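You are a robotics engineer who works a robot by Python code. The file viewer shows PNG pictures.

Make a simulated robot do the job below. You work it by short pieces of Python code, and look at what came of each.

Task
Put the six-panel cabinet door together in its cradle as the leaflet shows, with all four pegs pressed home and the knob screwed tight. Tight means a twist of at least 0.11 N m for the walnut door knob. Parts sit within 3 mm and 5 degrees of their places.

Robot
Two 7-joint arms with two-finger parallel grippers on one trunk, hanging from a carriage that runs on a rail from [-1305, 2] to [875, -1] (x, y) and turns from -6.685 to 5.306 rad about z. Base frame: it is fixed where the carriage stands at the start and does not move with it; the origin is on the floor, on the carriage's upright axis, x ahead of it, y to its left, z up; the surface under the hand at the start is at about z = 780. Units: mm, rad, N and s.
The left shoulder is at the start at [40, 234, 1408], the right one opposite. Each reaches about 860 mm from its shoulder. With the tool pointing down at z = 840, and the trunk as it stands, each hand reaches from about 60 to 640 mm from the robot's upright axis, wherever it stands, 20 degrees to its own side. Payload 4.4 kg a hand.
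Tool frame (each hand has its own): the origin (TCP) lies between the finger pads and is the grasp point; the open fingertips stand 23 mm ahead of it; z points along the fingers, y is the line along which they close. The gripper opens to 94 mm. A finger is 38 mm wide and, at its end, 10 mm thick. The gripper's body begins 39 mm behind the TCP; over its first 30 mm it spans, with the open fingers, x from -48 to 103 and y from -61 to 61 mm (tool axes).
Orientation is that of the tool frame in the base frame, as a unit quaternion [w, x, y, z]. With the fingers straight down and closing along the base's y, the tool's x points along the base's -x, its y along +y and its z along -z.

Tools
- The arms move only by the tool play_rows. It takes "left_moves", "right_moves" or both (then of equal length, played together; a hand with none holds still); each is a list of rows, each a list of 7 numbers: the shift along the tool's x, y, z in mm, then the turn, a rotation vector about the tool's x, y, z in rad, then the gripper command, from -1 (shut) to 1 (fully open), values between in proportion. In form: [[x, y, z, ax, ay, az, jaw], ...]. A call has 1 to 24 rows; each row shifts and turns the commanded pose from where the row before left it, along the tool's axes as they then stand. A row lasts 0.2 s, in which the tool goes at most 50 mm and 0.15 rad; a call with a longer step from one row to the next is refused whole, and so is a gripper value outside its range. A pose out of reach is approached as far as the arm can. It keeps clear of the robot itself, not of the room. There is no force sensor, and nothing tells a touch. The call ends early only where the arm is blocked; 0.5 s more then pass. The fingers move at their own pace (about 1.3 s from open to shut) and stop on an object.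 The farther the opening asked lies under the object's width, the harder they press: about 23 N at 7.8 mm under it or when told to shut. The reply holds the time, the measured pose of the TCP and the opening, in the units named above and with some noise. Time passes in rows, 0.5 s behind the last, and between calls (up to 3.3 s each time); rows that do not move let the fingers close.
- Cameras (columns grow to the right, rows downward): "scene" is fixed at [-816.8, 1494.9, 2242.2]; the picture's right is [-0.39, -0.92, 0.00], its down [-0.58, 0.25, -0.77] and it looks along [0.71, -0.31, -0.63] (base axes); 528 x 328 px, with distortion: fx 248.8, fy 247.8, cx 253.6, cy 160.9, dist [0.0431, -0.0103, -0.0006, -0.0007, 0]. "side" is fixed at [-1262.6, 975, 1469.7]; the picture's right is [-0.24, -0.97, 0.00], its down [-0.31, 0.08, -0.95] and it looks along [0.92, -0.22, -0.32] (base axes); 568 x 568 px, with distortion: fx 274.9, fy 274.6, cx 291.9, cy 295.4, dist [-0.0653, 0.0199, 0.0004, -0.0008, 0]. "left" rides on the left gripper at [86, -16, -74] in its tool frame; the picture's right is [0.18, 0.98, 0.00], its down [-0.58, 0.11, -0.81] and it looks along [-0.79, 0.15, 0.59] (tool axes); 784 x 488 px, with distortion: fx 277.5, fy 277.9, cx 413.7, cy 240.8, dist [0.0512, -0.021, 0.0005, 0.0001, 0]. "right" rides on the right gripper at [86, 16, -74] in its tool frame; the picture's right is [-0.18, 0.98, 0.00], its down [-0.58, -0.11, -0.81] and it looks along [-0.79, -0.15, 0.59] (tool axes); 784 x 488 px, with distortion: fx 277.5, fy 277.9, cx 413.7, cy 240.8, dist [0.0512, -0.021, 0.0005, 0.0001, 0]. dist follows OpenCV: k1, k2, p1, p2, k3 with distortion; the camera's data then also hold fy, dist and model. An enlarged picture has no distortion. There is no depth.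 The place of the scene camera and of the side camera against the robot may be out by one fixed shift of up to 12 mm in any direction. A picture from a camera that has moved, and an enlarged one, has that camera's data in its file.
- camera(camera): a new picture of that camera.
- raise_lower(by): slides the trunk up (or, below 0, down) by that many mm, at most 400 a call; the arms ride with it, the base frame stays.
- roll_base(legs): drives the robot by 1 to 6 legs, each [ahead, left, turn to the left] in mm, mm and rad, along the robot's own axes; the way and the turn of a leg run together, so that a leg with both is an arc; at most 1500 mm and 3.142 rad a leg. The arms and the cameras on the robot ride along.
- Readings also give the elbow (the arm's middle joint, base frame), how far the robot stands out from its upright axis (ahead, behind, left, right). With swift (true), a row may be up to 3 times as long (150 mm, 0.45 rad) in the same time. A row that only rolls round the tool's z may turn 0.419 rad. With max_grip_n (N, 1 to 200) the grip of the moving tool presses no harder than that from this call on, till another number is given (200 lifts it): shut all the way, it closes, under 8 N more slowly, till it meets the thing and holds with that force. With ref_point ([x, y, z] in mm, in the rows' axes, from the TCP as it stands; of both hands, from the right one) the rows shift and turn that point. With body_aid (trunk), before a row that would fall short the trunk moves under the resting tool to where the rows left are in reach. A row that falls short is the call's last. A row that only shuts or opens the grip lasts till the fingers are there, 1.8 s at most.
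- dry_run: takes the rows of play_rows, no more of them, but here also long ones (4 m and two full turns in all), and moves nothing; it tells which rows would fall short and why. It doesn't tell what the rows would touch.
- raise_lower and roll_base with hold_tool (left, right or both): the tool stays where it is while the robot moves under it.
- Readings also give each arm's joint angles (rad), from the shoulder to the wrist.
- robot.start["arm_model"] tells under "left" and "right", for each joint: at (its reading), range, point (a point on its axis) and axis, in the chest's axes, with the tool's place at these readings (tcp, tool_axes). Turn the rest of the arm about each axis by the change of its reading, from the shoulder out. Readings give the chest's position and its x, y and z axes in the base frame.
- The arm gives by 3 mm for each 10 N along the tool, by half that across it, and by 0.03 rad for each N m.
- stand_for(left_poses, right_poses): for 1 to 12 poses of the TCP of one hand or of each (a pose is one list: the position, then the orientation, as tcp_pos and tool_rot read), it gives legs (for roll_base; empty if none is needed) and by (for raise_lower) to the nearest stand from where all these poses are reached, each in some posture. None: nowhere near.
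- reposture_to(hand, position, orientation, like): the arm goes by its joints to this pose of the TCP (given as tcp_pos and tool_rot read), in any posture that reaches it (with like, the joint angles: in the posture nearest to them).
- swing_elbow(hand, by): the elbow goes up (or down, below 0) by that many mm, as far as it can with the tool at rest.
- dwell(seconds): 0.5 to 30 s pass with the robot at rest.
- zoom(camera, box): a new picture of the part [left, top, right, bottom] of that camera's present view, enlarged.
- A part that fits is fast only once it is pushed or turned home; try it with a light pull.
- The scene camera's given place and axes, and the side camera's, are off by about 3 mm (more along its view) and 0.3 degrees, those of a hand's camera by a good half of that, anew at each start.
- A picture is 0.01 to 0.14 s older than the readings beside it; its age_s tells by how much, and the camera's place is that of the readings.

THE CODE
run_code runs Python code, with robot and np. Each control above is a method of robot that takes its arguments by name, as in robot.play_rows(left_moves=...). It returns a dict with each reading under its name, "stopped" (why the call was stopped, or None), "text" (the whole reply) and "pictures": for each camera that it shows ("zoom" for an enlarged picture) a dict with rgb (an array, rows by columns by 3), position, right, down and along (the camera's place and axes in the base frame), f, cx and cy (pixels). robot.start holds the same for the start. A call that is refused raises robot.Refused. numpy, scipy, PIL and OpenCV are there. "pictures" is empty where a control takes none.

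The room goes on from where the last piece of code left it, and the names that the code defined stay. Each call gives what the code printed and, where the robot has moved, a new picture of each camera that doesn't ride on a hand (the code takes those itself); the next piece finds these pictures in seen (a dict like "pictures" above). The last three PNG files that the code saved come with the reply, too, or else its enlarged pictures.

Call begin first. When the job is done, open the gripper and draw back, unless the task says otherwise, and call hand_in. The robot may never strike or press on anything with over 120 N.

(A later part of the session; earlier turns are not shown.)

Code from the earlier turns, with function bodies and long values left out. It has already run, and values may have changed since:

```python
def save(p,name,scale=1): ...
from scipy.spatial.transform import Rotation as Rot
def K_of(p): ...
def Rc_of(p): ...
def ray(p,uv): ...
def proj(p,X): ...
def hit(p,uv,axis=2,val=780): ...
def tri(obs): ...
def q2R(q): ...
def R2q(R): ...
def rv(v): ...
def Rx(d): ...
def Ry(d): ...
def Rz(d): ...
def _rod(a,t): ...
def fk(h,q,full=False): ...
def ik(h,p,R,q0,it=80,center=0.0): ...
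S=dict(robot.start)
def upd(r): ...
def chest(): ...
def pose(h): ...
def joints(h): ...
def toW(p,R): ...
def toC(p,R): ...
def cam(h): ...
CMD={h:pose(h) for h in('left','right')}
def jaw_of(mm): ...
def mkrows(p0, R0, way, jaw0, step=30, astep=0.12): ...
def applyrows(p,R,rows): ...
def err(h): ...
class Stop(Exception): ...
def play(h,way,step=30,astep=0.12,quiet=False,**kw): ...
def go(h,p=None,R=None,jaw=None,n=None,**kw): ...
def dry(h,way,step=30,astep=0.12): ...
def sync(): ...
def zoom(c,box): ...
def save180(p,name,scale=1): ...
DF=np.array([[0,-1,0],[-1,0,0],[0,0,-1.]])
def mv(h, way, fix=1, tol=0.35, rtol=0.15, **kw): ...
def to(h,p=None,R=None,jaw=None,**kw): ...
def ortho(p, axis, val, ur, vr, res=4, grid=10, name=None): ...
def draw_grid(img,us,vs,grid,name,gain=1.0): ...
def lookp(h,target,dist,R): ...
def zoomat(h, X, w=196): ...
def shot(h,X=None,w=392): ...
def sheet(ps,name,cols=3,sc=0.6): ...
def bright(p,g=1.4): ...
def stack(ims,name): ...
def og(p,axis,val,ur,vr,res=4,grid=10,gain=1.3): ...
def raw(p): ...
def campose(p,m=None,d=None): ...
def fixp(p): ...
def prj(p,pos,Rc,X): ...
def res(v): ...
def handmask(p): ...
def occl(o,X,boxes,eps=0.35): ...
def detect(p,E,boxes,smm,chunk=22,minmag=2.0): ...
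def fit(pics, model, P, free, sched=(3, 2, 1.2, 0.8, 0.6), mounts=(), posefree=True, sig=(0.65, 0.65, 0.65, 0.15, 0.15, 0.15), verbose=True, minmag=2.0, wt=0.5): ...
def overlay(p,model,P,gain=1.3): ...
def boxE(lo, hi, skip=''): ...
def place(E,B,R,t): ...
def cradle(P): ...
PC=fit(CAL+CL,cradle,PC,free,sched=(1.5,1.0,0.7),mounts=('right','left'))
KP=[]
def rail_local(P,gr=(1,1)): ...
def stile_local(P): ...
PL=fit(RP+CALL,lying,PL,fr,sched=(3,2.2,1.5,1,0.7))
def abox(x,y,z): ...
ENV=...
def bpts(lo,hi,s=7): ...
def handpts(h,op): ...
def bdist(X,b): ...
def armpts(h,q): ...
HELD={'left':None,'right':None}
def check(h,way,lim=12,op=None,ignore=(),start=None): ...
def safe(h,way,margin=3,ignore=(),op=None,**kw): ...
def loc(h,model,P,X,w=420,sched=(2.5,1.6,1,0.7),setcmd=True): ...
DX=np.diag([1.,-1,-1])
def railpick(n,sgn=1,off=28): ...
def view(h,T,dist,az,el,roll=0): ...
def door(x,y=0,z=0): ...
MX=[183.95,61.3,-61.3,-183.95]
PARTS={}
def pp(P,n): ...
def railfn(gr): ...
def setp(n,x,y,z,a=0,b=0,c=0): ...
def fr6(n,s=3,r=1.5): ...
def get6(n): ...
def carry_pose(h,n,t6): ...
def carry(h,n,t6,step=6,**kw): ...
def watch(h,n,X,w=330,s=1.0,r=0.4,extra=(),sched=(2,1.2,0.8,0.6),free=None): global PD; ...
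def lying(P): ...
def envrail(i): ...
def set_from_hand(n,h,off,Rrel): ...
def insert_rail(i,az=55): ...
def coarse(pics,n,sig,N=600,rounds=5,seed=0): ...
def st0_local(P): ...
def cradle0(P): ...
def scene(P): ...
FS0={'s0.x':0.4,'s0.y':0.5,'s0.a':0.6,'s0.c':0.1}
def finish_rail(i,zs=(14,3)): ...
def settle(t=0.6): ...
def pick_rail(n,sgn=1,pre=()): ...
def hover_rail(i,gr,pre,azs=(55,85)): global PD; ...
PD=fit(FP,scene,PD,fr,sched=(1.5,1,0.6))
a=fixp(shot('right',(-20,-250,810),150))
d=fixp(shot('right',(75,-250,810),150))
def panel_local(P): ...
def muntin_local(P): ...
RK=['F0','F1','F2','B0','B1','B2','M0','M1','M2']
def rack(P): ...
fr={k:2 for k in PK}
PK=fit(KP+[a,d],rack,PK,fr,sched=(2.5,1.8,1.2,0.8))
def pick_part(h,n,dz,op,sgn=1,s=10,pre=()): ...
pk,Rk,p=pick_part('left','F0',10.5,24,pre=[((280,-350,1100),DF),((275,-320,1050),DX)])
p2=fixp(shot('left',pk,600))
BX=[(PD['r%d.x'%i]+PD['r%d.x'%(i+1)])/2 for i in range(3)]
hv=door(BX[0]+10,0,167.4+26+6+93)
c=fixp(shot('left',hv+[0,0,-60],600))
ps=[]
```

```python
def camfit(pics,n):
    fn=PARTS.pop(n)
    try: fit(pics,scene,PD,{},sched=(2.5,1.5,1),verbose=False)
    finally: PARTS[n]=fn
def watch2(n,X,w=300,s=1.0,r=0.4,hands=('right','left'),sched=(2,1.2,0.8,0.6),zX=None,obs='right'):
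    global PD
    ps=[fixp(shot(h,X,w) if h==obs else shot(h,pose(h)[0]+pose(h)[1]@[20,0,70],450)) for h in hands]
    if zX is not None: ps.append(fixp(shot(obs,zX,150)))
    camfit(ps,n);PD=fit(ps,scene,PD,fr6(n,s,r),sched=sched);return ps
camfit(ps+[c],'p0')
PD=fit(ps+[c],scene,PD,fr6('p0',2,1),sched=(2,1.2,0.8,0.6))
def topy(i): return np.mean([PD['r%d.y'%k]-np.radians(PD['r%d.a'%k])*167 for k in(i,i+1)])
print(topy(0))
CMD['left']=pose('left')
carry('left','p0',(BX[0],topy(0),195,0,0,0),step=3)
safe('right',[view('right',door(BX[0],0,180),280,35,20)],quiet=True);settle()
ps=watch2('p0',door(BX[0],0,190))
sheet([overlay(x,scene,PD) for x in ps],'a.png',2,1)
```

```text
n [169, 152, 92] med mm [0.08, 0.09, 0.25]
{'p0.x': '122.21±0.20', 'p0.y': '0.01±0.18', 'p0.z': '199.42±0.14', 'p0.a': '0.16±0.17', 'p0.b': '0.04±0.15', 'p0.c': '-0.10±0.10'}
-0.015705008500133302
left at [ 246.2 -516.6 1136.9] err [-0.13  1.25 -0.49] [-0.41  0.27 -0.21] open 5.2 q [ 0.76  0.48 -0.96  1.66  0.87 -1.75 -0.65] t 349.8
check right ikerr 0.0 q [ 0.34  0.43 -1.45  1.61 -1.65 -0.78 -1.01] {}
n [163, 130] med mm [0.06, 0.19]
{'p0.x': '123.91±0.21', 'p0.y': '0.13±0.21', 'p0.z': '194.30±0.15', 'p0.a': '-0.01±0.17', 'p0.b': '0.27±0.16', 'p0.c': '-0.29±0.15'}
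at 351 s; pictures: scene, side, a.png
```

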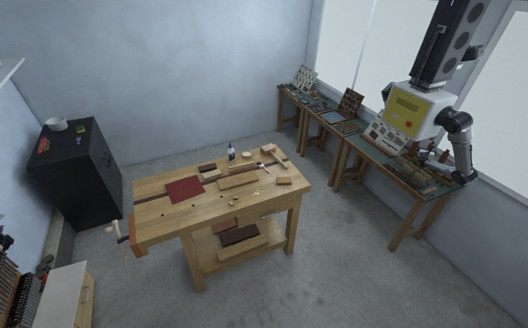

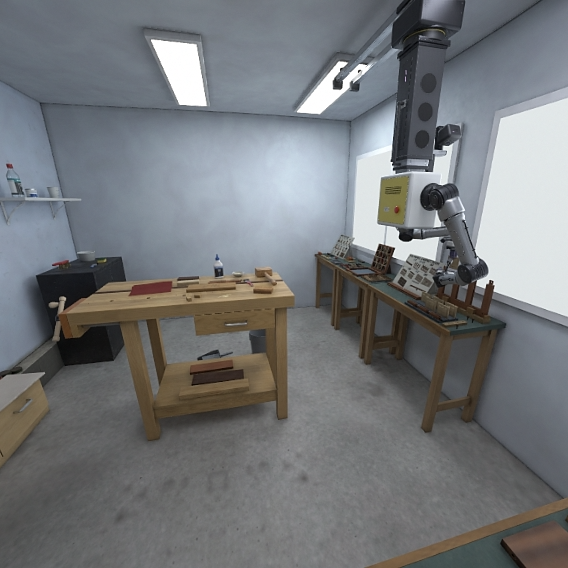

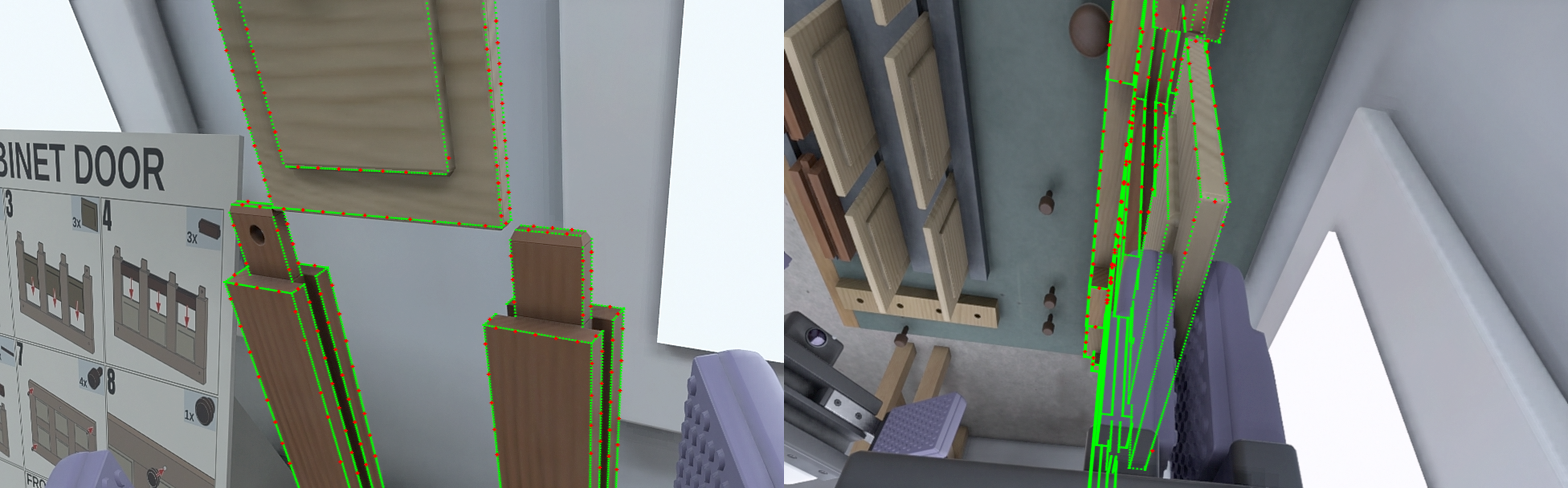

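```python
def servo(n,tgt,zs,X,gain=0.6,h='left',obs='right',lag=2.5,step=4,**kw):
    for zz in zs:
        e=get6(n);t=np.array([tgt[0],tgt[1],zz,tgt[2],0,0],float)
        e2=t+gain*(e-t);e2[2]=e[2];setp(n,*e2)
        carry(h,n,t,step=step,quiet=True)
        ps=watch2(n,X(zz) if callable(X) else X,hands=(obs,h),obs=obs,**kw)
        if get6(n)[2]>zz+lag: sheet([overlay(x,scene,PD) for x in ps],'a.png',2,1);raise Stop('lag')
    return ps
ps=servo('p0',(BX[0],0,0),(182,173,169,163,150),door(BX[0],0,185))
z=shot('right',door(BX[0],0,165),170)
sheet([overlay(x,scene,PD) for x in ps]+[bright(z)],'a.png',2,1)
```

```text
n [177, 132] med mm [0.07, 0.21]
{'p0.x': '124.14±0.23', 'p0.y': '0.44±0.21', 'p0.z': '181.61±0.15', 'p0.a': '0.00±0.17', 'p0.b': '0.30±0.17', 'p0.c': '-0.20±0.15'}
n [173, 132] med mm [0.08, 0.2]
{'p0.x': '123.18±0.23', 'p0.y': '-0.60±0.22', 'p0.z': '172.86±0.16', 'p0.a': '0.20±0.16', 'p0.b': '-0.34±0.16', 'p0.c': '0.10±0.16'}
n [175, 142] med mm [0.08, 0.17]
{'p0.x': '123.11±0.22', 'p0.y': '-1.05±0.18', 'p0.z': '170.01±0.15', 'p0.a': '-0.11±0.16', 'p0.b': '-0.14±0.15', 'p0.c': '0.09±0.15'}
n [158, 140] med mm [0.13, 0.2]
{'p0.x': '122.99±0.25', 'p0.y': '-0.69±0.21', 'p0.z': '163.81±0.21', 'p0.a': '-0.36±0.18', 'p0.b': '0.69±0.21', 'p0.c': '-0.15±0.17'}
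n [69, 144] med mm [0.12, 0.24]
{'p0.x': '122.28±0.35', 'p0.y': '0.77±0.25', 'p0.z': '149.66±0.23', 'p0.a': '0.01±0.26', 'p0.b': '0.29±0.21', 'p0.c': '-0.08±0.26'}
at 356 s; pictures: scene, side, a.png
```

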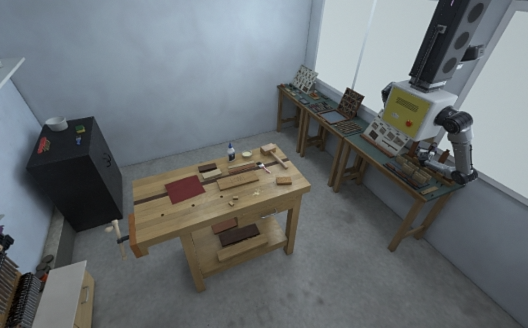

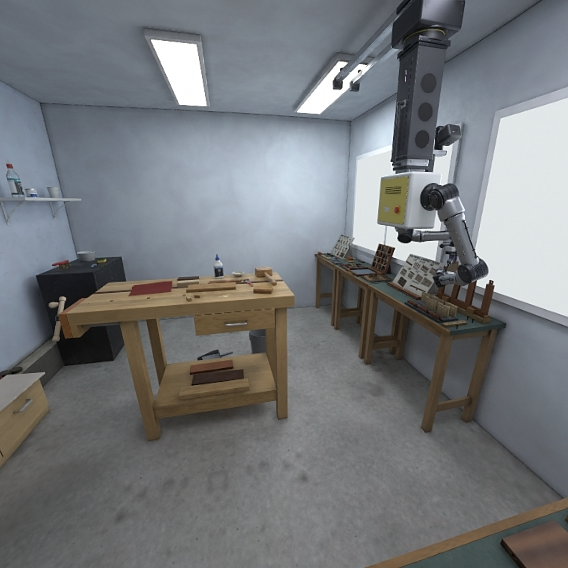

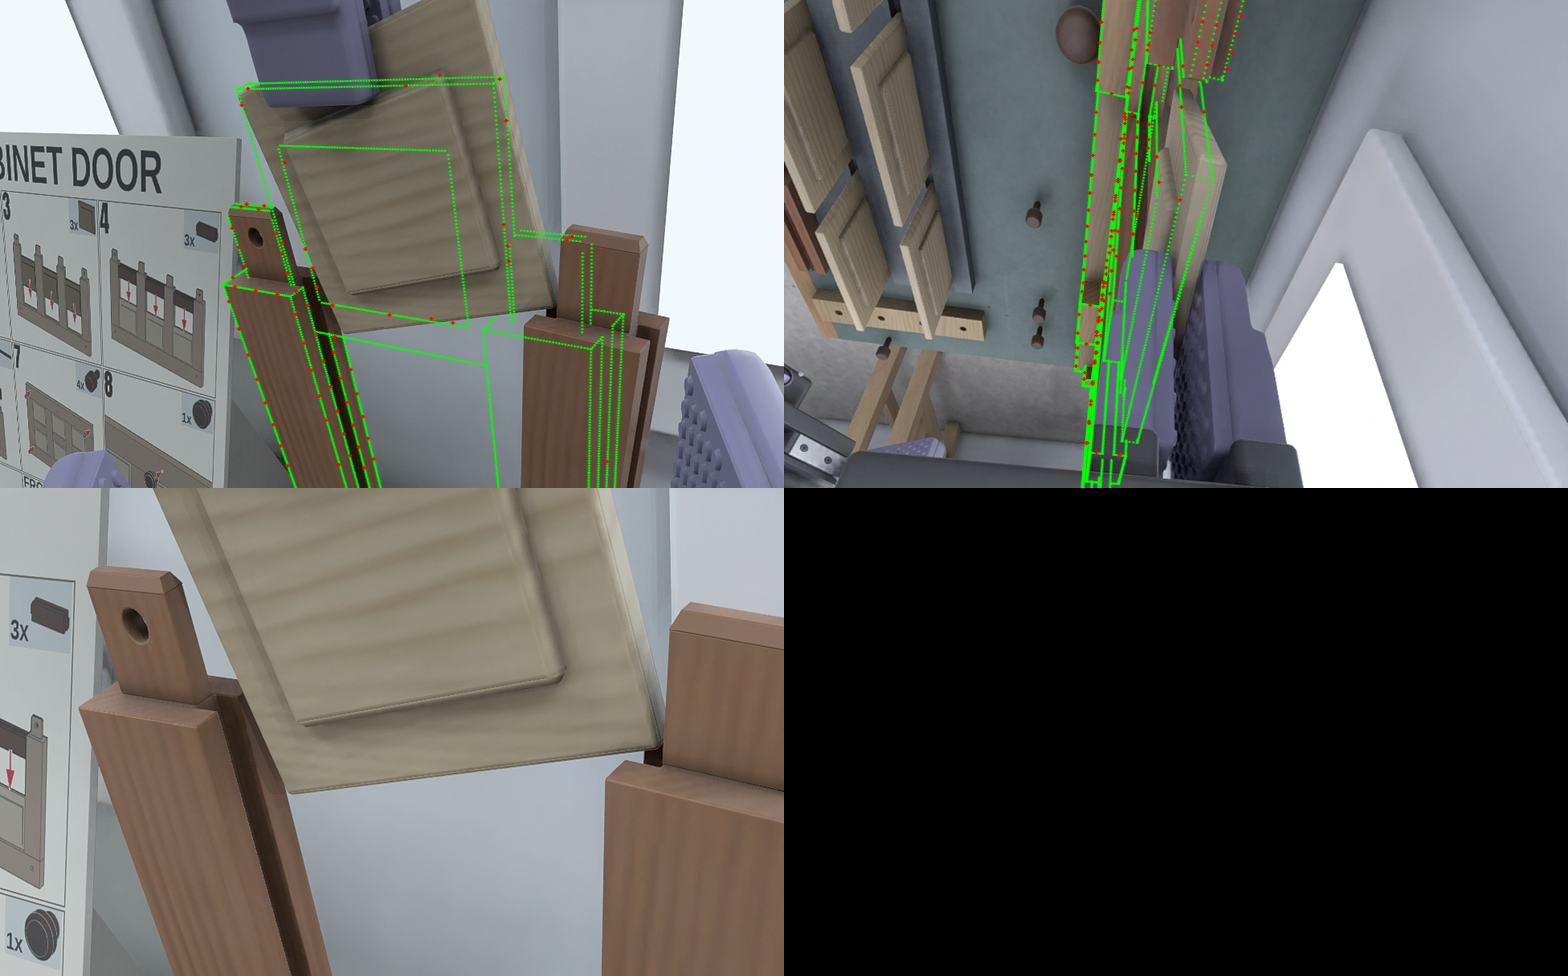

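```python
z1=shot('right',door(MX[1],0,165),131)
go('left',CMD['left'][0]+[0,0,20],step=2)
a=fixp(shot('right',door(BX[0],0,185),300))
go('left',CMD['left'][0]+[0,0,45],step=4)
b=fixp(shot('right',door(BX[0],0,185),300));c=fixp(shot('right',door(BX[0],0,100),600))
sheet([bright(z1),a,overlay(b,scene,PD),c],'a.png',2,1)
```

```text
left at [ 245.7 -514.9 1111. ] err [ 1.48  2.1  -0.85] [-0.47  0.06  0.21] open 5.2 q [ 0.73  0.46 -0.98  1.62  0.83 -1.71 -0.66] t 358.8
left at [ 244.4 -516.5 1156.7] err [ 0.18  0.5  -0.15] [-0.47  0.29  0.32] open 5.2 q [ 0.78  0.47 -0.95  1.69  0.89 -1.8  -0.62] t 361.5
at 362 s; pictures: scene, side, a.png
```

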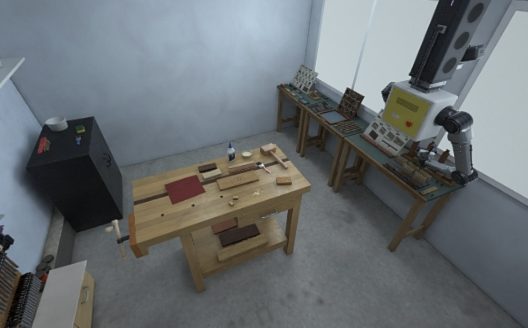

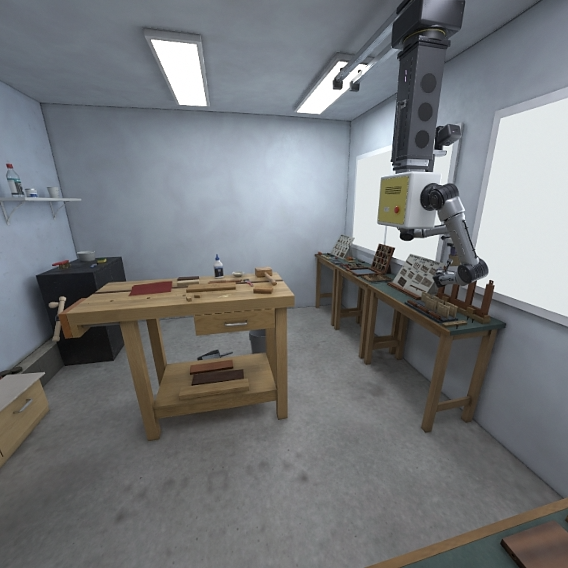

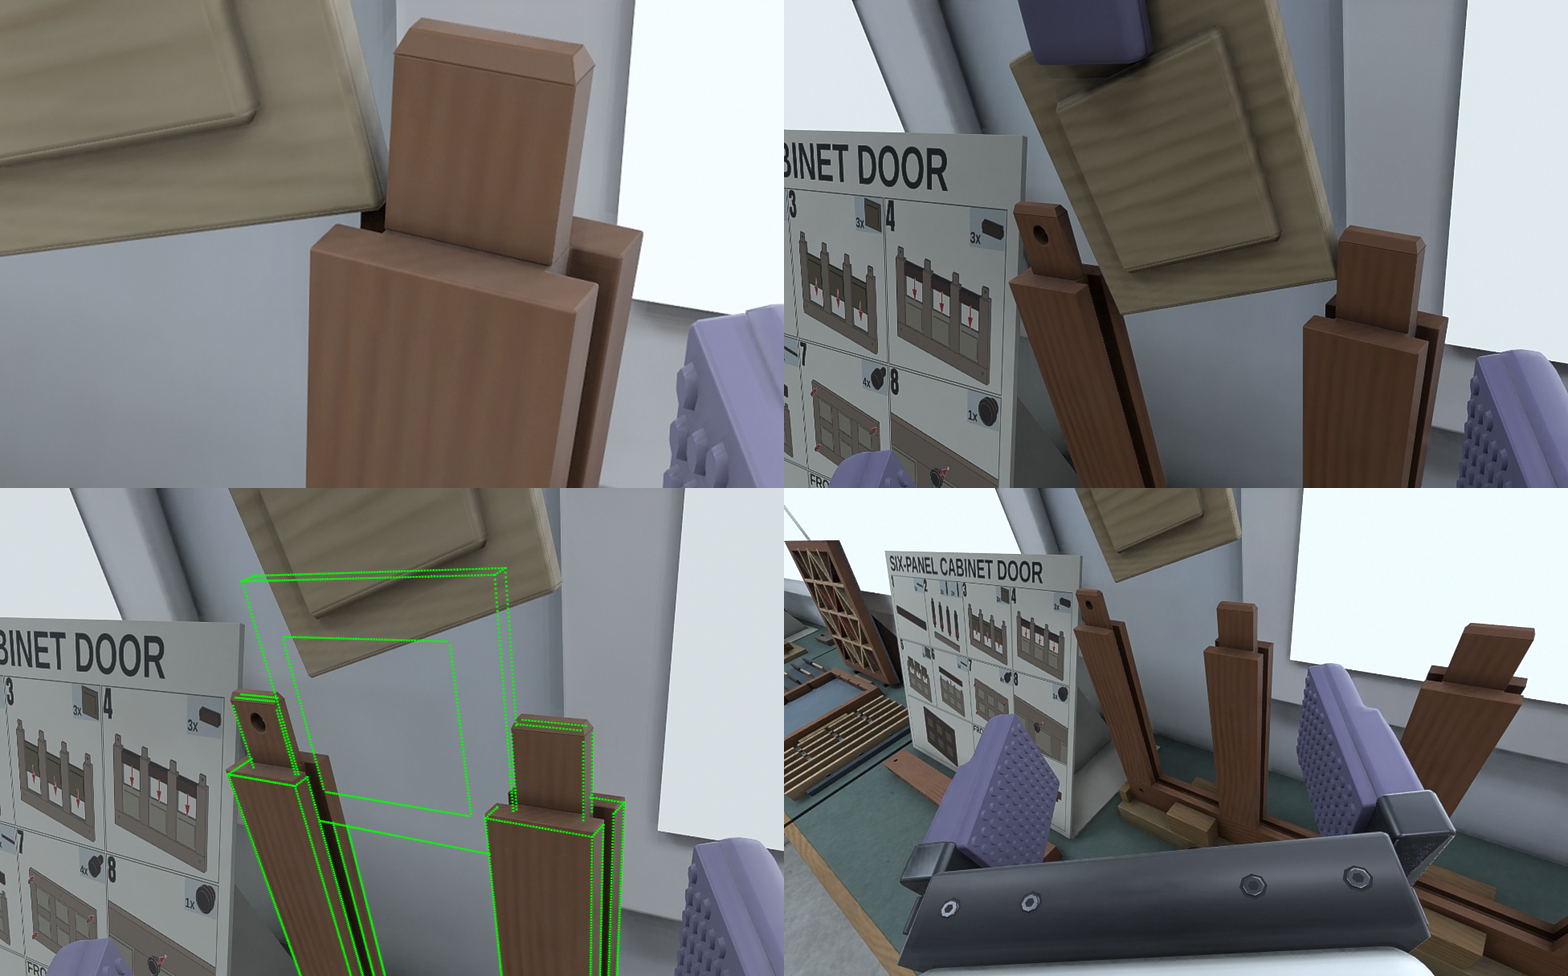

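```python
set_from_hand('p0','left',(-28,0,88),DX.T);PD['p0.b']=16
camfit([b],'p0');coarse([b],'p0',(5,1,5,0.5,3,0.5));PD=fit([b],scene,PD,fr6('p0',1,1),sched=(1.5,1,0.7))
R0,t0=pp(PD,'p0');ph_,Rh_=pose('left');print('in hand',Rh_.T@(t0-ph_),[Rh_.T@(t0+R0@[s*48,0,0]-ph_) for s in(-1,1)])
im0=overlay(b,scene,PD)
HELD['left']=bpts((-80,-3,0),(50,3,108),5)
CMD['left']=pose('left')
safe('left',[((260,-400,1160),DX),((470,-290,1020),DX),((470,-290,905),DX)])
del PARTS['p0']
ps=[]
CMD['right']=pose('right')
for Tg,az,el in(((BX[0],0,60),25,20),((BX[0],0,110),60,30)):
    safe('right',[view('right',door(*Tg),330,az,el)],quiet=True);settle();ps.append(fixp(shot('right',door(*Tg),400)))
z=shot('right',door(MX[1],0,0),131)
fit(ps,cradle,PC,{},sched=(2.5,1.5,1),verbose=False)
PD=fit(ps,scene,PD,{**FS0,**fr6('r0',0.7,0.7),**fr6('r1',0.7,0.7)},sched=(2,1.3,0.8,0.6))
sheet([im0]+[overlay(x,scene,PD) for x in ps]+[bright(z)],'a.png',2,1)
```

```text
init p0 [103.03  -0.12 218.82  -0.34  -0.57   0.66]
coarse [104.99   0.08 214.35  -0.07  14.71   0.83] 296.22678100273833
n [153] med mm [0.07]
{'p0.x': '105.40±0.53', 'p0.y': '-0.01±0.70', 'p0.z': '214.19±0.26', 'p0.a': '-0.19±0.55', 'p0.b': '14.77±0.21', 'p0.c': '0.27±0.32'}
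in hand [-25.67  -0.1   92.65] [array([-71.96,  -0.36,  79.95]), array([ 20.62,   0.15, 105.35])]
check left ikerr 0.0 q [ 0.1   0.97 -0.98  1.7   0.7  -0.99 -0.79] {('held', 't0'): (8.7, [246.0, -505.0, 1157.0]), ('held', 't1'): (7.1, [246.0, -505.0, 1157.0])}
left at [ 471.3 -289.5  907.1] err [1.3 0.5 2.1] [ 0.23 -0.46 -0.  ] open 5.2 q [ 0.2   1.   -1.13  1.7   0.71 -0.95 -0.72] t 365.6
check right ikerr 0.0 q [ 0.2   0.25 -1.51  1.21 -1.8  -1.09 -0.83] {}
check right ikerr 0.0 q [ 0.75  0.64 -1.8   1.54 -2.02 -0.57 -0.28] {}
n [348, 292] med mm [0.09, 0.07]
{'s0.x': '0.11±0.36', 's0.y': '-0.15±0.14', 's0.a': '-0.52±0.26', 's0.c': '0.09±0.06', 'r0.x': '184.58±0.29', 'r0.y': '0.19±0.24', 'r0.z': '0.30±0.30', 'r0.a': '0.02±0.12', 'r0.b': '-0.10±0.17', 'r0.c': '-0.03±0.23', 'r1.x': '61.38±0.15', 'r1.y': '0.30±0.20', 'r1.z': '0.22±0.23', 'r1.a': '0.08±0.10', 'r1.b': '-0.03±0.10', 'r1.c': '0.16±0.21'}
at 370 s; pictures: scene, side, a.png
```

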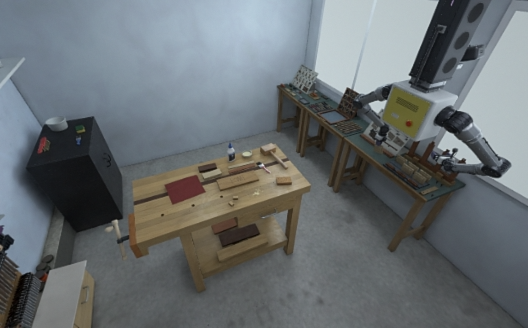

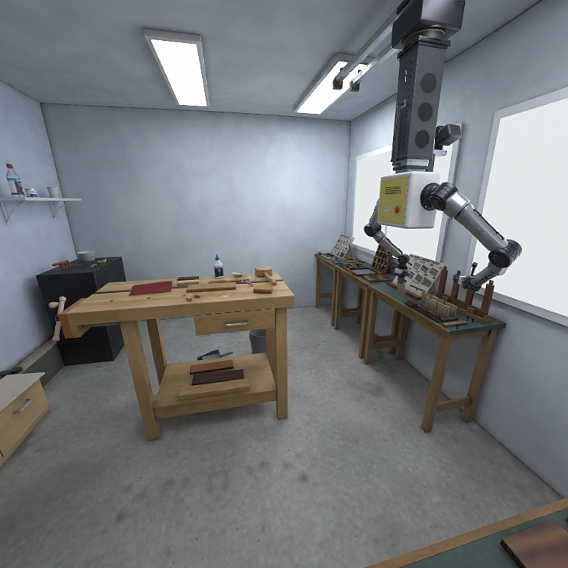

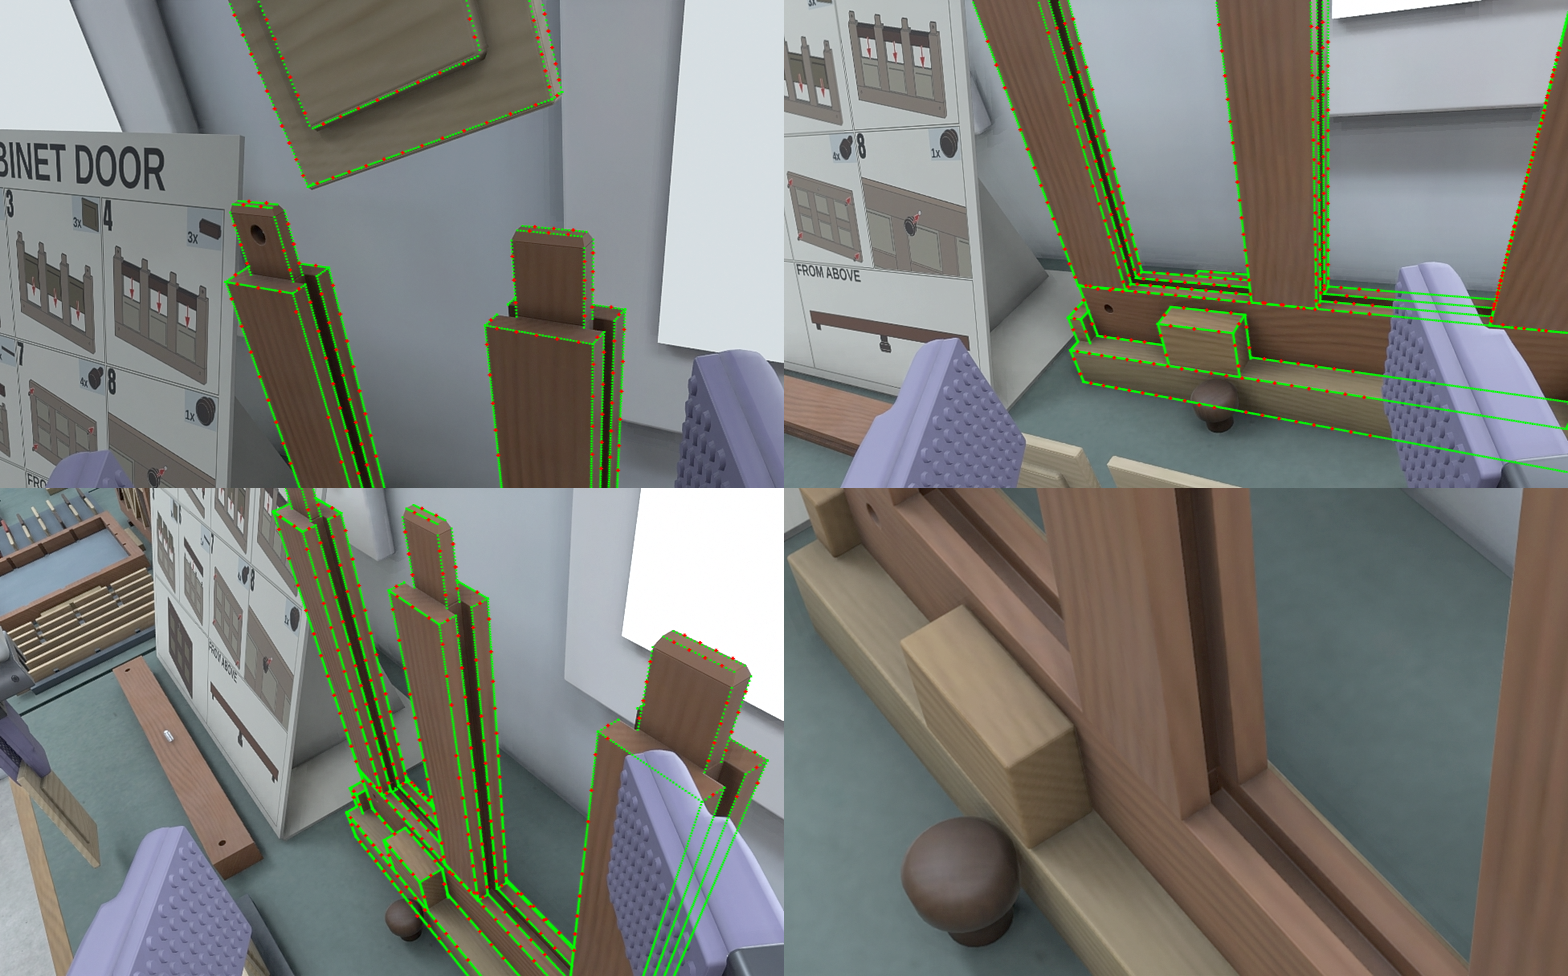

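```python
Rrel=Rh_.T@R0;trel=Rh_.T@(t0-ph_)
base=np.array([460,-290,780.4]);Rt=Ry(-14.8)@DX;pt_=base-Rt@trel
print(pt_,np.degrees(Rot.from_matrix(Rt@Rrel).as_rotvec()))
HELD['left']=None
CMD['left']=pose('left')
safe('right',[((150,-330,1050),Rz(70)@Rx(-70)@DF),view('right',base+[0,0,40],330,70,30)],quiet=True)
go('left',pt_+[0,0,14],Rt,step=5);settle()
def lone(P):
    e,b=place(*panel_local(P),rv(np.radians([P['a'],P['b'],P['c']])),(P['x'],P['y'],P['z']));return np.array(e),b
PO={k:PD[k] for k in('pw','pt','ph','pm','pf')};PO.update(x=base[0],y=base[1],z=base[2]+14+err('left')[0][2],a=0,b=0,c=0)
a=fixp(shot('right',base+[0,0,45],260));c=fixp(shot('left',base+[20,0,60],450))
PO=fit([a,c],lone,PO,dict(x=2,y=2,z=2,a=1,b=1,c=1),sched=(3,2,1.2,0.8))
sheet([overlay(x,lone,PO) for x in(a,c)],'a.png',2,1)
```

```text
[ 461.15 -290.1   876.53] [ 0.28  0.54 -0.31]
check right ikerr 0.0 q [ 0.41  0.07 -1.95  0.99 -2.07 -0.74 -0.43] {}
left at [ 463.5 -290.4  888.9] err [ 2.35 -0.3  -1.63] [ 0.13  0.44 -0.1 ] open 5.2 q [ 0.21  0.89 -1.17  1.66  0.47 -1.19 -0.57] t 374.0
n [50, 20] med mm [0.13, 0.12]
{'x': '460.47±0.65', 'y': '-289.55±0.55', 'z': '793.89±0.88', 'a': '0.40±0.19', 'b': '0.64±0.30', 'c': '0.05±0.17'}
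at 375 s; pictures: scene, side, a.png
```

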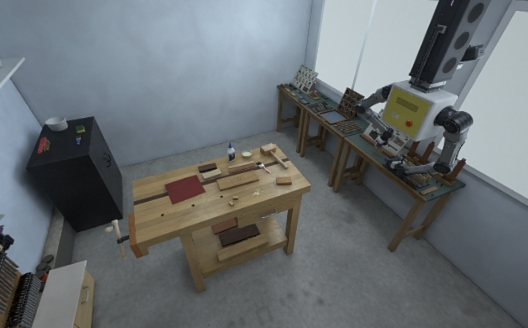

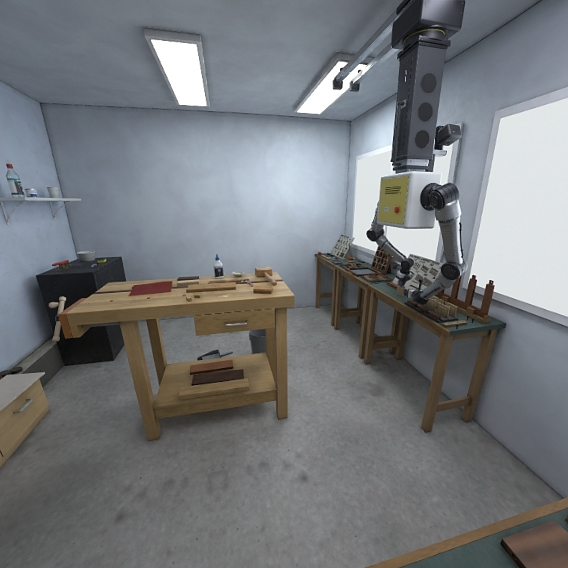

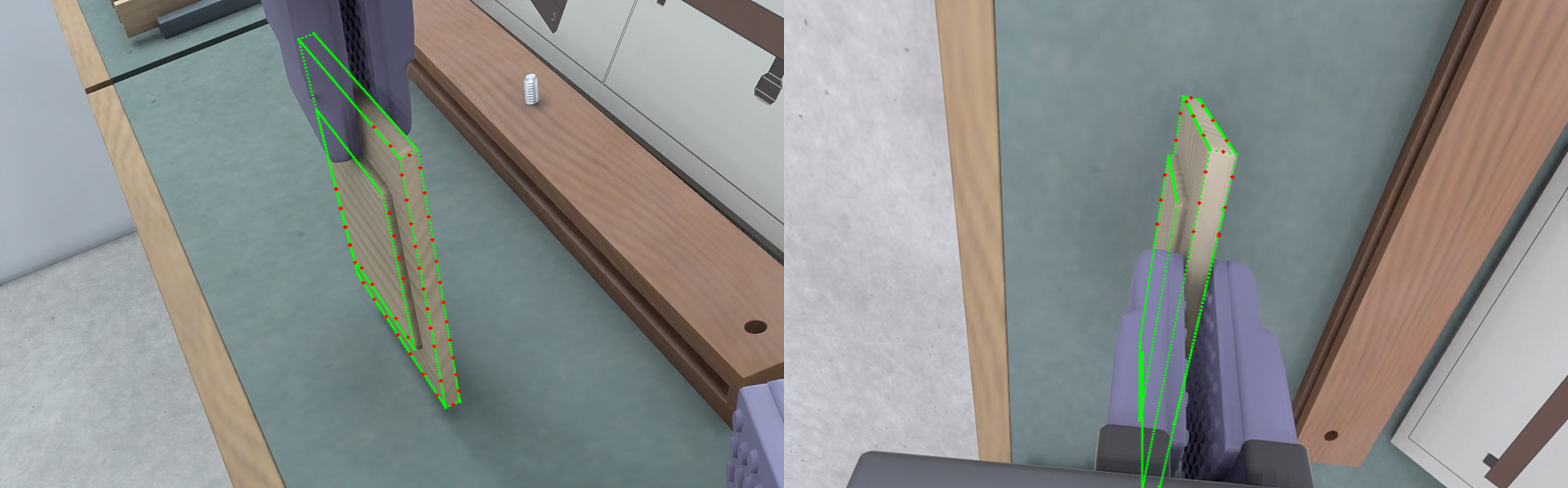

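```python
def trunk(by):
    r=upd(robot.raise_lower(by=float(by)))
    if r['stopped']: print('STOP',r['stopped'])
    for h in CMD: CMD[h]=(CMD[h][0]+[0,0,by],CMD[h][1])
    return r
def LL(P):
    E,B=lying(P);return E,B
def locS(h):
    p=fixp(shot(h,(520,-360,790),420));fit([p],lying,PL,{},sched=(2.5,1.5,1,0.7),verbose=False);return p
print(S['clock'],joints('left'),pose('left')[0],S['chest position'],locS('left')['tcpe'])
for by in(-4,-4,-2,-1):
    trunk(by);print(S['clock'],joints('left'),pose('left')[0],S['chest position'],S['trunk travel left (down, up)'],locS('left')['tcpe'],S['left_joint angles'])
```

```text
374.6 [ 0.21  0.89 -1.17  1.66  0.47 -1.19 -0.57] [ 463.3 -290.5  888.7] [113.2, 0.9, 1498.5] [ 463.18 -290.77  889.41]
375.3 [ 0.22  0.89 -1.18  1.66  0.47 -1.19 -0.57] [ 463.  -289.9  884.8] [113.3, 0.2, 1495.3] [-710.0, 60.0] [ 463.45 -290.6   885.78] [0.218, 0.887, -1.175, 1.66, 0.471, -1.187, -0.571]
376.2 [ 0.22  0.88 -1.17  1.66  0.47 -1.18 -0.57] [ 462.9 -289.9  880.7] [114.2, 0.3, 1490.8] [-706.0, 64.0] [ 463.09 -290.87  881.07] [0.216, 0.883, -1.173, 1.655, 0.471, -1.183, -0.572]
376.6 [ 0.22  0.89 -1.17  1.66  0.47 -1.19 -0.57] [ 463.  -290.4  878.6] [113.2, -0.0, 1489.2] [-704.0, 66.0] [ 464.08 -290.66  879.79] [0.216, 0.887, -1.173, 1.663, 0.471, -1.189, -0.571]
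377.3 [ 0.22  0.88 -1.17  1.66  0.47 -1.18 -0.57] [ 463.3 -289.2  878.2] [113.2, -0.1, 1489.5] [-703.0, 67.0] [ 463.83 -290.72  878.51] [0.216, 0.883, -1.173, 1.655, 0.471, -1.183, -0.572]
at 377 s; pictures: scene, side, 499_zoom.png, 501_zoom.png, 503_zoom.png
```

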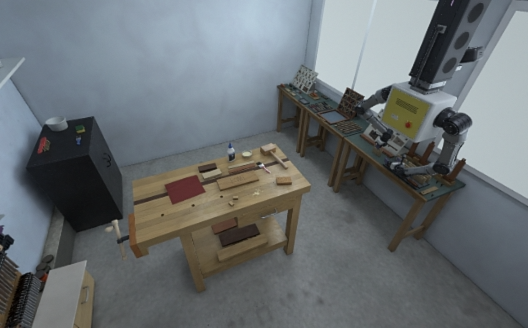

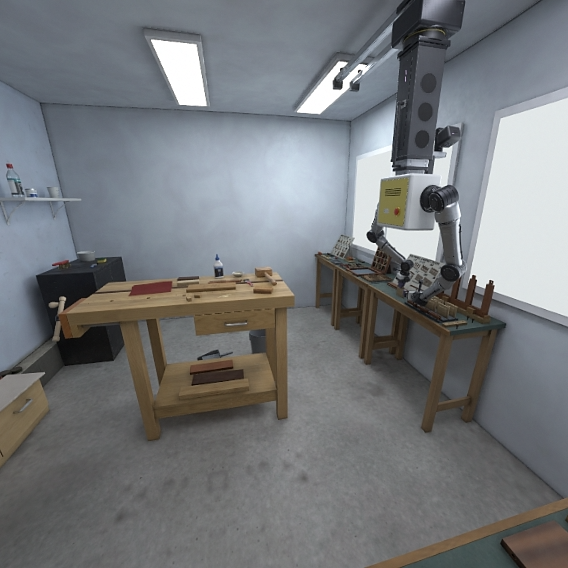

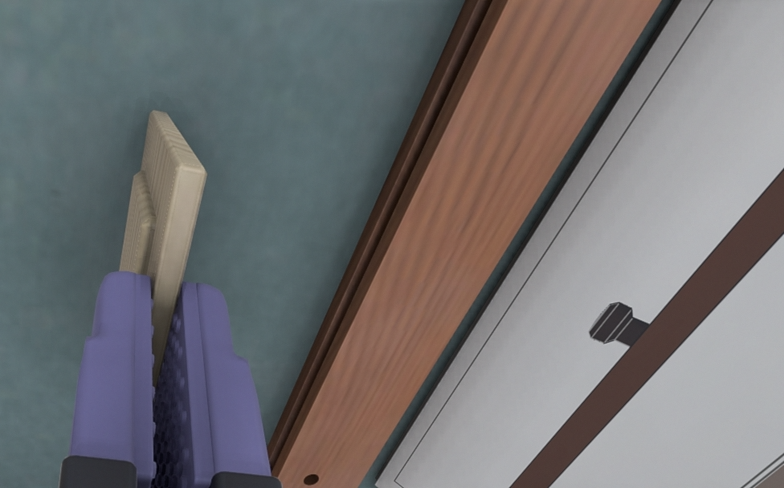

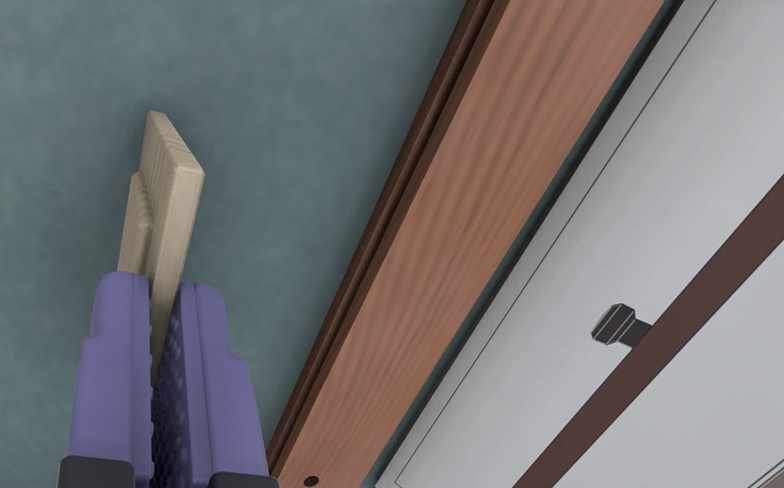

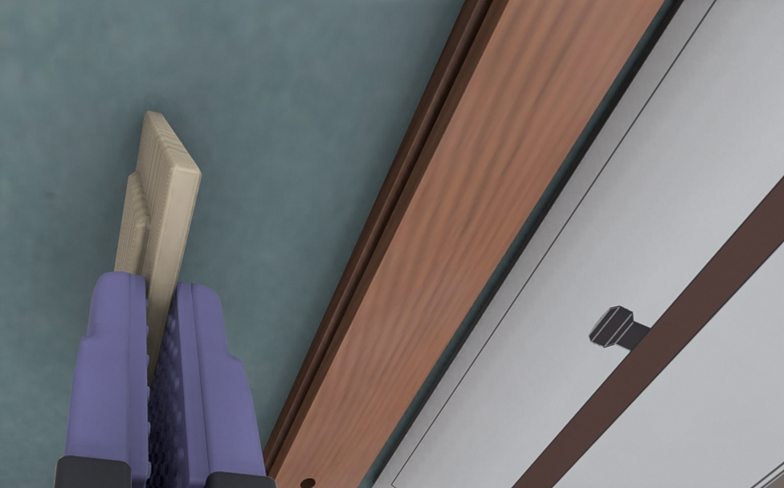

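```python
trunk(-3.3)
CMD['left']=pose('left');pg=np.array([PO['x']+11,PO['y']-0.3,780.4+92.5])
go('left',jaw=jaw_of(15))
go('left',pg+[0,0,1],DX,step=3,astep=0.04)
a=fixp(shot('right',base+[0,0,45],260));c=fixp(shot('left',base+[20,0,60],450))
PO['z']=781;PO=fit([a,c],lone,PO,dict(x=2,y=2,z=.3,a=1,b=.3,c=1),sched=(3,2,1.2,0.8))
print(c['Rte'].T@(np.array([PO['x'],PO['y'],PO['z']])-c['tcpe']))
sheet([overlay(x,lone,PO) for x in(a,c)],'a.png',2,1)
```

```text
left at [ 462.9 -288.9  873.8] err [ 0.5  1.  -2.1] [0. 0. 0.] open 15.3 q [ 0.22  0.88 -1.18  1.66  0.47 -1.19 -0.57] t 378.9
left at [ 472.1 -289.8  872. ] err [ 0.63  0.05 -1.9 ] [-0.46 -0.11 -0.  ] open 15.3 q [ 0.19  0.96 -1.14  1.62  0.7  -0.89 -0.74] t 381.2
n [54, 41] med mm [0.12, 0.07]
{'x': '461.09±0.66', 'y': '-290.10±0.53', 'z': '780.98±0.28', 'a': '0.33±0.17', 'b': '0.43±0.21', 'c': '0.14±0.16'}
[-12.24  -0.24  90.87]
at 381 s; pictures: scene, side, a.png
```

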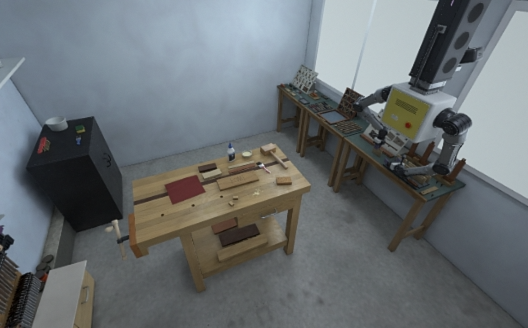

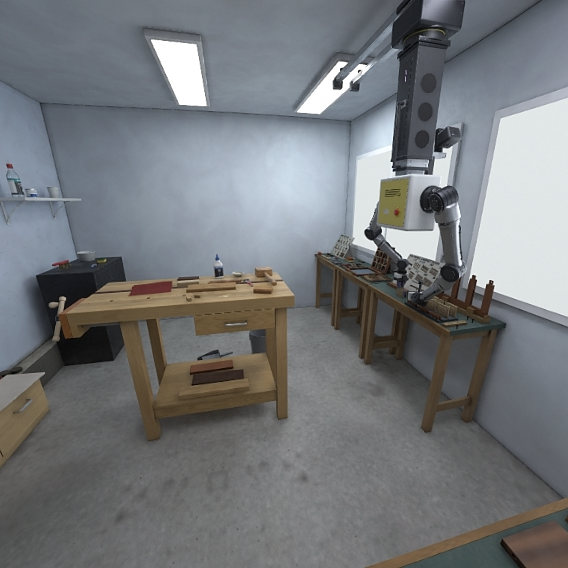

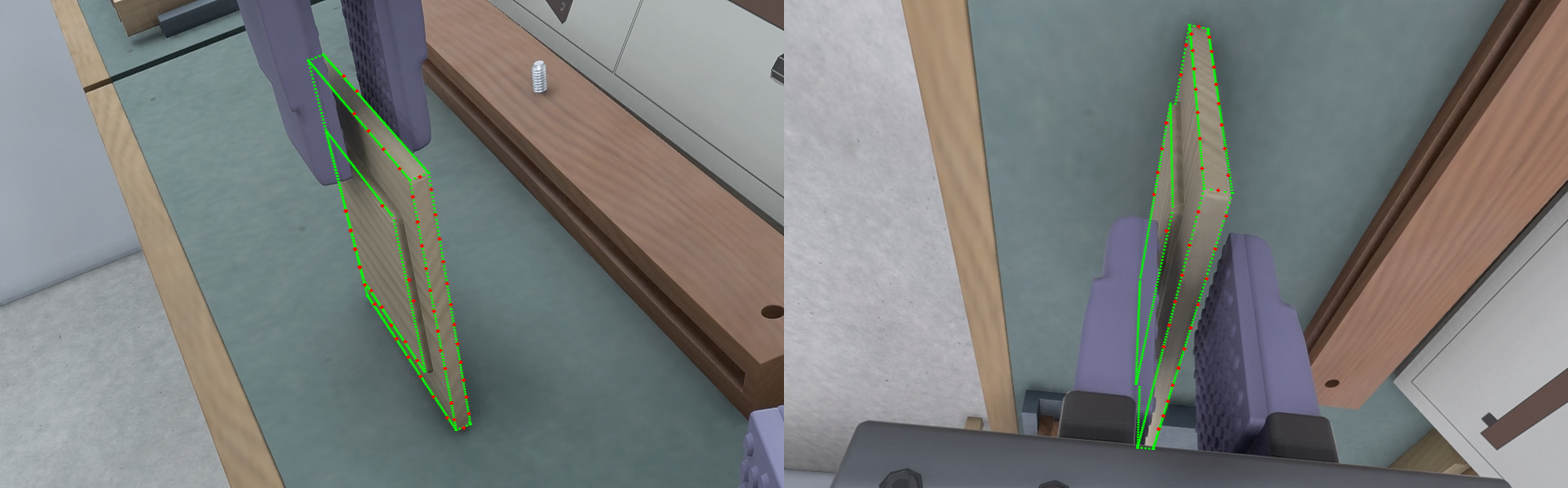

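```python
go('left',CMD['left'][0]+[-1.5,0,2.5],n=2)
go('left',jaw=-1)
go('left',CMD['left'][0]+[0,0,20],step=6)
HELD['left']=bpts((-10-48.3,-3,10),(-10+48.3,3,93),5)
CMD['right']=pose('right');safe('right',[((120,-330,1080),Rz(50)@Rx(-80)@DF),view('right',door(BX[0],0,180),270,50,22)],quiet=True)
def hover_part(n,i,fn,off,pre,h='left',obs='right',zb=199,sgn=1):
    global PD
    Rk=DX if sgn>0 else Rz(180)@DX
    hv=door(BX[i]-sgn*off[0],0,zb+off[2]);CMD[h]=pose(h)
    safe(h,list(pre)+[(hv+[0,70,20],Rk),(hv+[0,0,15],Rk)],quiet=True);settle();go(h,hv,Rk,step=8);settle()
    PARTS[n]=fn;set_from_hand(n,h,off,Rk.T)
    ps=[fixp(shot(obs,door(BX[i],0,195),300)),fixp(shot(h,pose(h)[0]+pose(h)[1]@[20,0,70],450))]
    camfit(ps,n);coarse(ps,n,(1.5,1.2,1.5,0.5,1,0.4));PD=fit(ps,scene,PD,fr6(n,1.5,0.8),sched=(1.5,1,0.6));CMD[h]=pose(h)
    return ps
ps=hover_part('p0',0,panel_local,(-10.5,0,92.5),[((440,-300,1050),DX),((330,-370,1160),DX)])
ps=servo('p0',(BX[0],0,0),(195,183,171.5),door(BX[0],0,185),gain=0.8)
sheet([overlay(x,scene,PD) for x in ps],'a.png',2,1)
```

```text
left at [ 470.6 -288.9  874.7] err [ 0.63  0.95 -1.7 ] [-0.46 -0.   -0.11] open 15.3 q [ 0.19  0.97 -1.14  1.64  0.7  -0.9  -0.73] t 381.8
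left at [ 470.6 -288.8  874.6] err [ 0.63  1.05 -1.8 ] [-0.23 -0.   -0.  ] open 5.4 q [ 0.19  0.97 -1.14  1.64  0.7  -0.9  -0.73] t 382.8
left at [ 470.3 -289.7  894.3] err [ 0.33  0.15 -2.1 ] [-0.34 -0.11 -0.  ] open 5.4 q [ 0.19  1.   -1.13  1.71  0.7  -0.94 -0.71] t 384.0
check right ikerr 0.0 q [ 0.47  0.53 -1.45  1.6  -1.9  -0.53 -0.61] {}
check left ikerr 0.0 q [ 0.86  0.52 -1.03  1.7   0.98 -1.76 -0.59] {}
left at [ 249.4 -519.5 1140.9] err [ 1.63 -2.27 -0.21] [ 0.23  0.11 -0.  ] open 5.4 q [ 0.88  0.54 -1.1   1.67  1.   -1.69 -0.58] t 392.8
init p0 [124.56  -1.91 199.01   0.23   0.11   0.09]
coarse [123.14  -2.87 196.9    0.28   0.17   0.5 ] 658.164775199873
n [161, 145] med mm [0.07, 0.19]
{'p0.x': '122.57±0.28', 'p0.y': '-2.42±0.18', 'p0.z': '197.21±0.17', 'p0.a': '0.39±0.18', 'p0.b': '0.30±0.20', 'p0.c': '-0.05±0.13'}
n [161, 133] med mm [0.07, 0.19]
{'p0.x': '122.80±0.29', 'p0.y': '0.36±0.18', 'p0.z': '194.61±0.18', 'p0.a': '0.11±0.17', 'p0.b': '-0.17±0.19', 'p0.c': '-0.10±0.13'}
n [162, 129] med mm [0.08, 0.16]
{'p0.x': '122.95±0.33', 'p0.y': '0.33±0.20', 'p0.z': '183.20±0.22', 'p0.a': '-0.24±0.17', 'p0.b': '-0.01±0.20', 'p0.c': '-0.08±0.13'}
n [158, 128] med mm [0.06, 0.18]
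{'p0.x': '123.85±0.31', 'p0.y': '-0.94±0.19', 'p0.z': '171.60±0.20', 'p0.a': '-0.24±0.16', 'p0.b': '0.03±0.19', 'p0.c': '-0.04±0.12'}
at 396 s; pictures: scene, side, a.png
```

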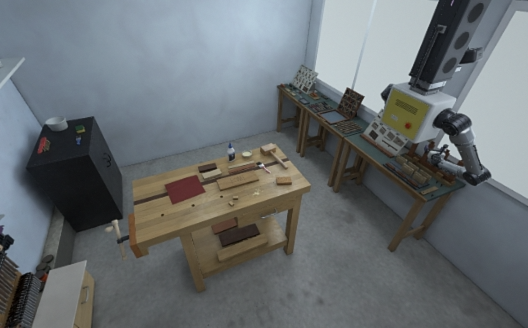

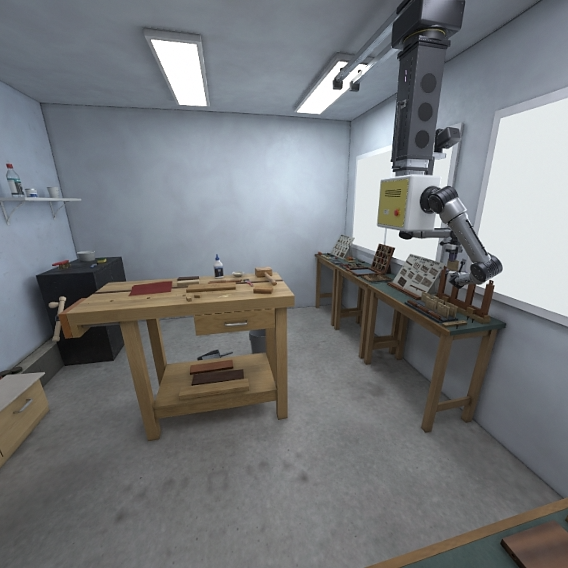

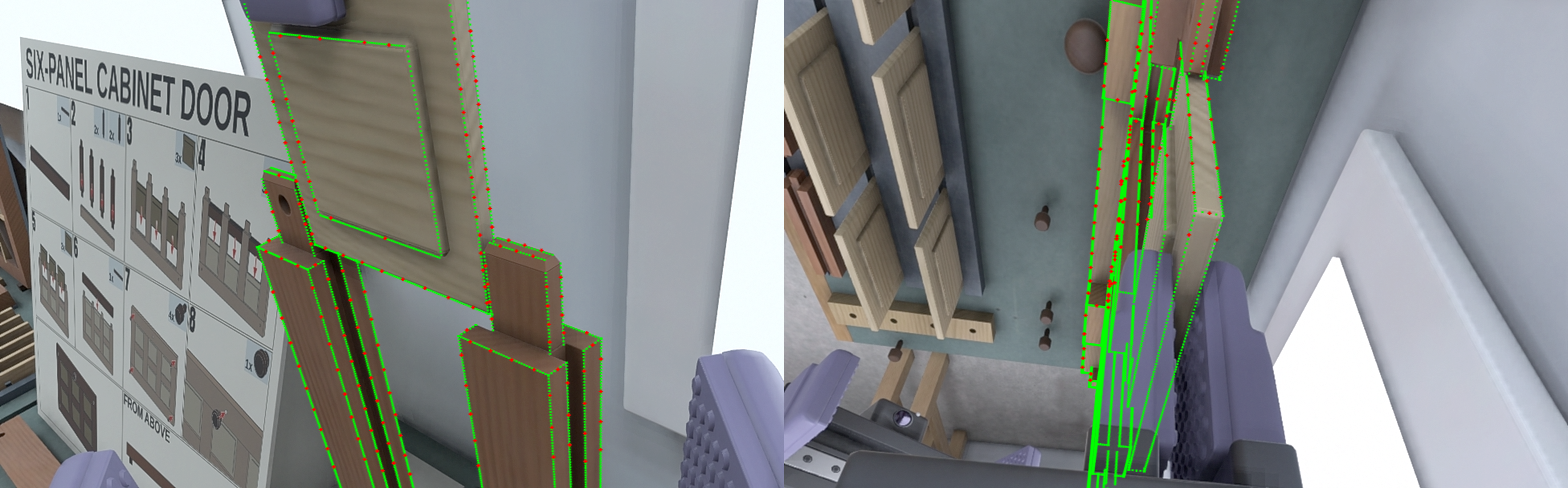

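```python
def corners(n,i,half=48,zl=0):
    R,t=pp(PD,n);out=[]
    for sx,k in((1,i),(-1,i+1)):
        Rr,tr=pp(PD,'r%d'%k);v=Rr.T@(t+R@[sx*half,0,zl]-tr);out.append([v[0]+sx*(61.3-half),v[1],v[2]-167.4])
    return np.array(out)
def look(n,i,X,h='left',obs='right',w=260,s=1.0,r=0.5,zs=(),sched=(1.6,1.1,0.7,0.5),extra=()):
    global PD
    ps=[fixp(shot(obs,X,w)),fixp(shot(h,pose(h)[0]+pose(h)[1]@[25,0,75],300))]+[fixp(shot(obs,x,131)) for x in zs]+list(extra)
    camfit(ps,n);fr=fr6(n,s,r)
    for k in(i,i+1): fr.update({'r%d.a'%k:0.08,'r%d.b'%k:0.08})
    PD=fit(ps,scene,PD,fr,sched=sched,verbose=False)
    cnt=[0 if p['obs'] is None else len(p['obs']) for p in ps]
    print(n,get6(n),'corners',corners(n,i).round(2).tolist(),'n',cnt,'rails',[round(PD['r%d.%s'%(k,c)],2) for k in(i,i+1) for c in 'ab']);return ps
ps0=look('p0',0,door(BX[0],0,185))
safe('right',[view('right',door(BX[0],0,190),290,60,40),view('right',door(BX[0]-20,0,190),280,82,42)],quiet=True);settle()
ps=look('p0',0,door(BX[0]-20,0,185),zs=[door(BX[0]-45,0,175)])
ps=look('p0',0,door(BX[0]-20,0,185),zs=[door(BX[0]-45,0,175)],extra=ps0[:1])
z=shot('left',door(BX[0]+48,0,170),131)
sheet([overlay(x,scene,PD) for x in ps[:2]]+[bright(ps[2]),bright(z)],'a.png',2,1)
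```

```text
p0 [123.72  -0.82 171.72  -0.26   0.1   -0.01] corners [[0.6, -0.96, 3.95], [1.09, -0.88, 4.18]] n [160, 201] rails [np.float64(0.02), np.float64(-0.06), np.float64(0.09), np.float64(-0.02)]
check right ikerr 0.0 q [ 0.78  0.61 -1.27  1.53 -0.85  0.56 -1.5 ] {}
p0 [122.77  -0.77 171.73  -0.09   0.09  -0.12] corners [[-0.43, -1.01, 3.97], [0.09, -0.8, 4.19]] n [113, 191, 140] rails [np.float64(0.02), np.float64(-0.03), np.float64(0.07), np.float64(-0.0)]
p0 [123.55  -0.73 171.79  -0.22  -0.07  -0.06] corners [[0.28, -0.95, 4.15], [0.97, -0.85, 4.11]] n [114, 192, 140, 160] rails [np.float64(0.01), np.float64(-0.0), np.float64(0.06), np.float64(-0.03)]
at 399 s; pictures: scene, side, a.png
```

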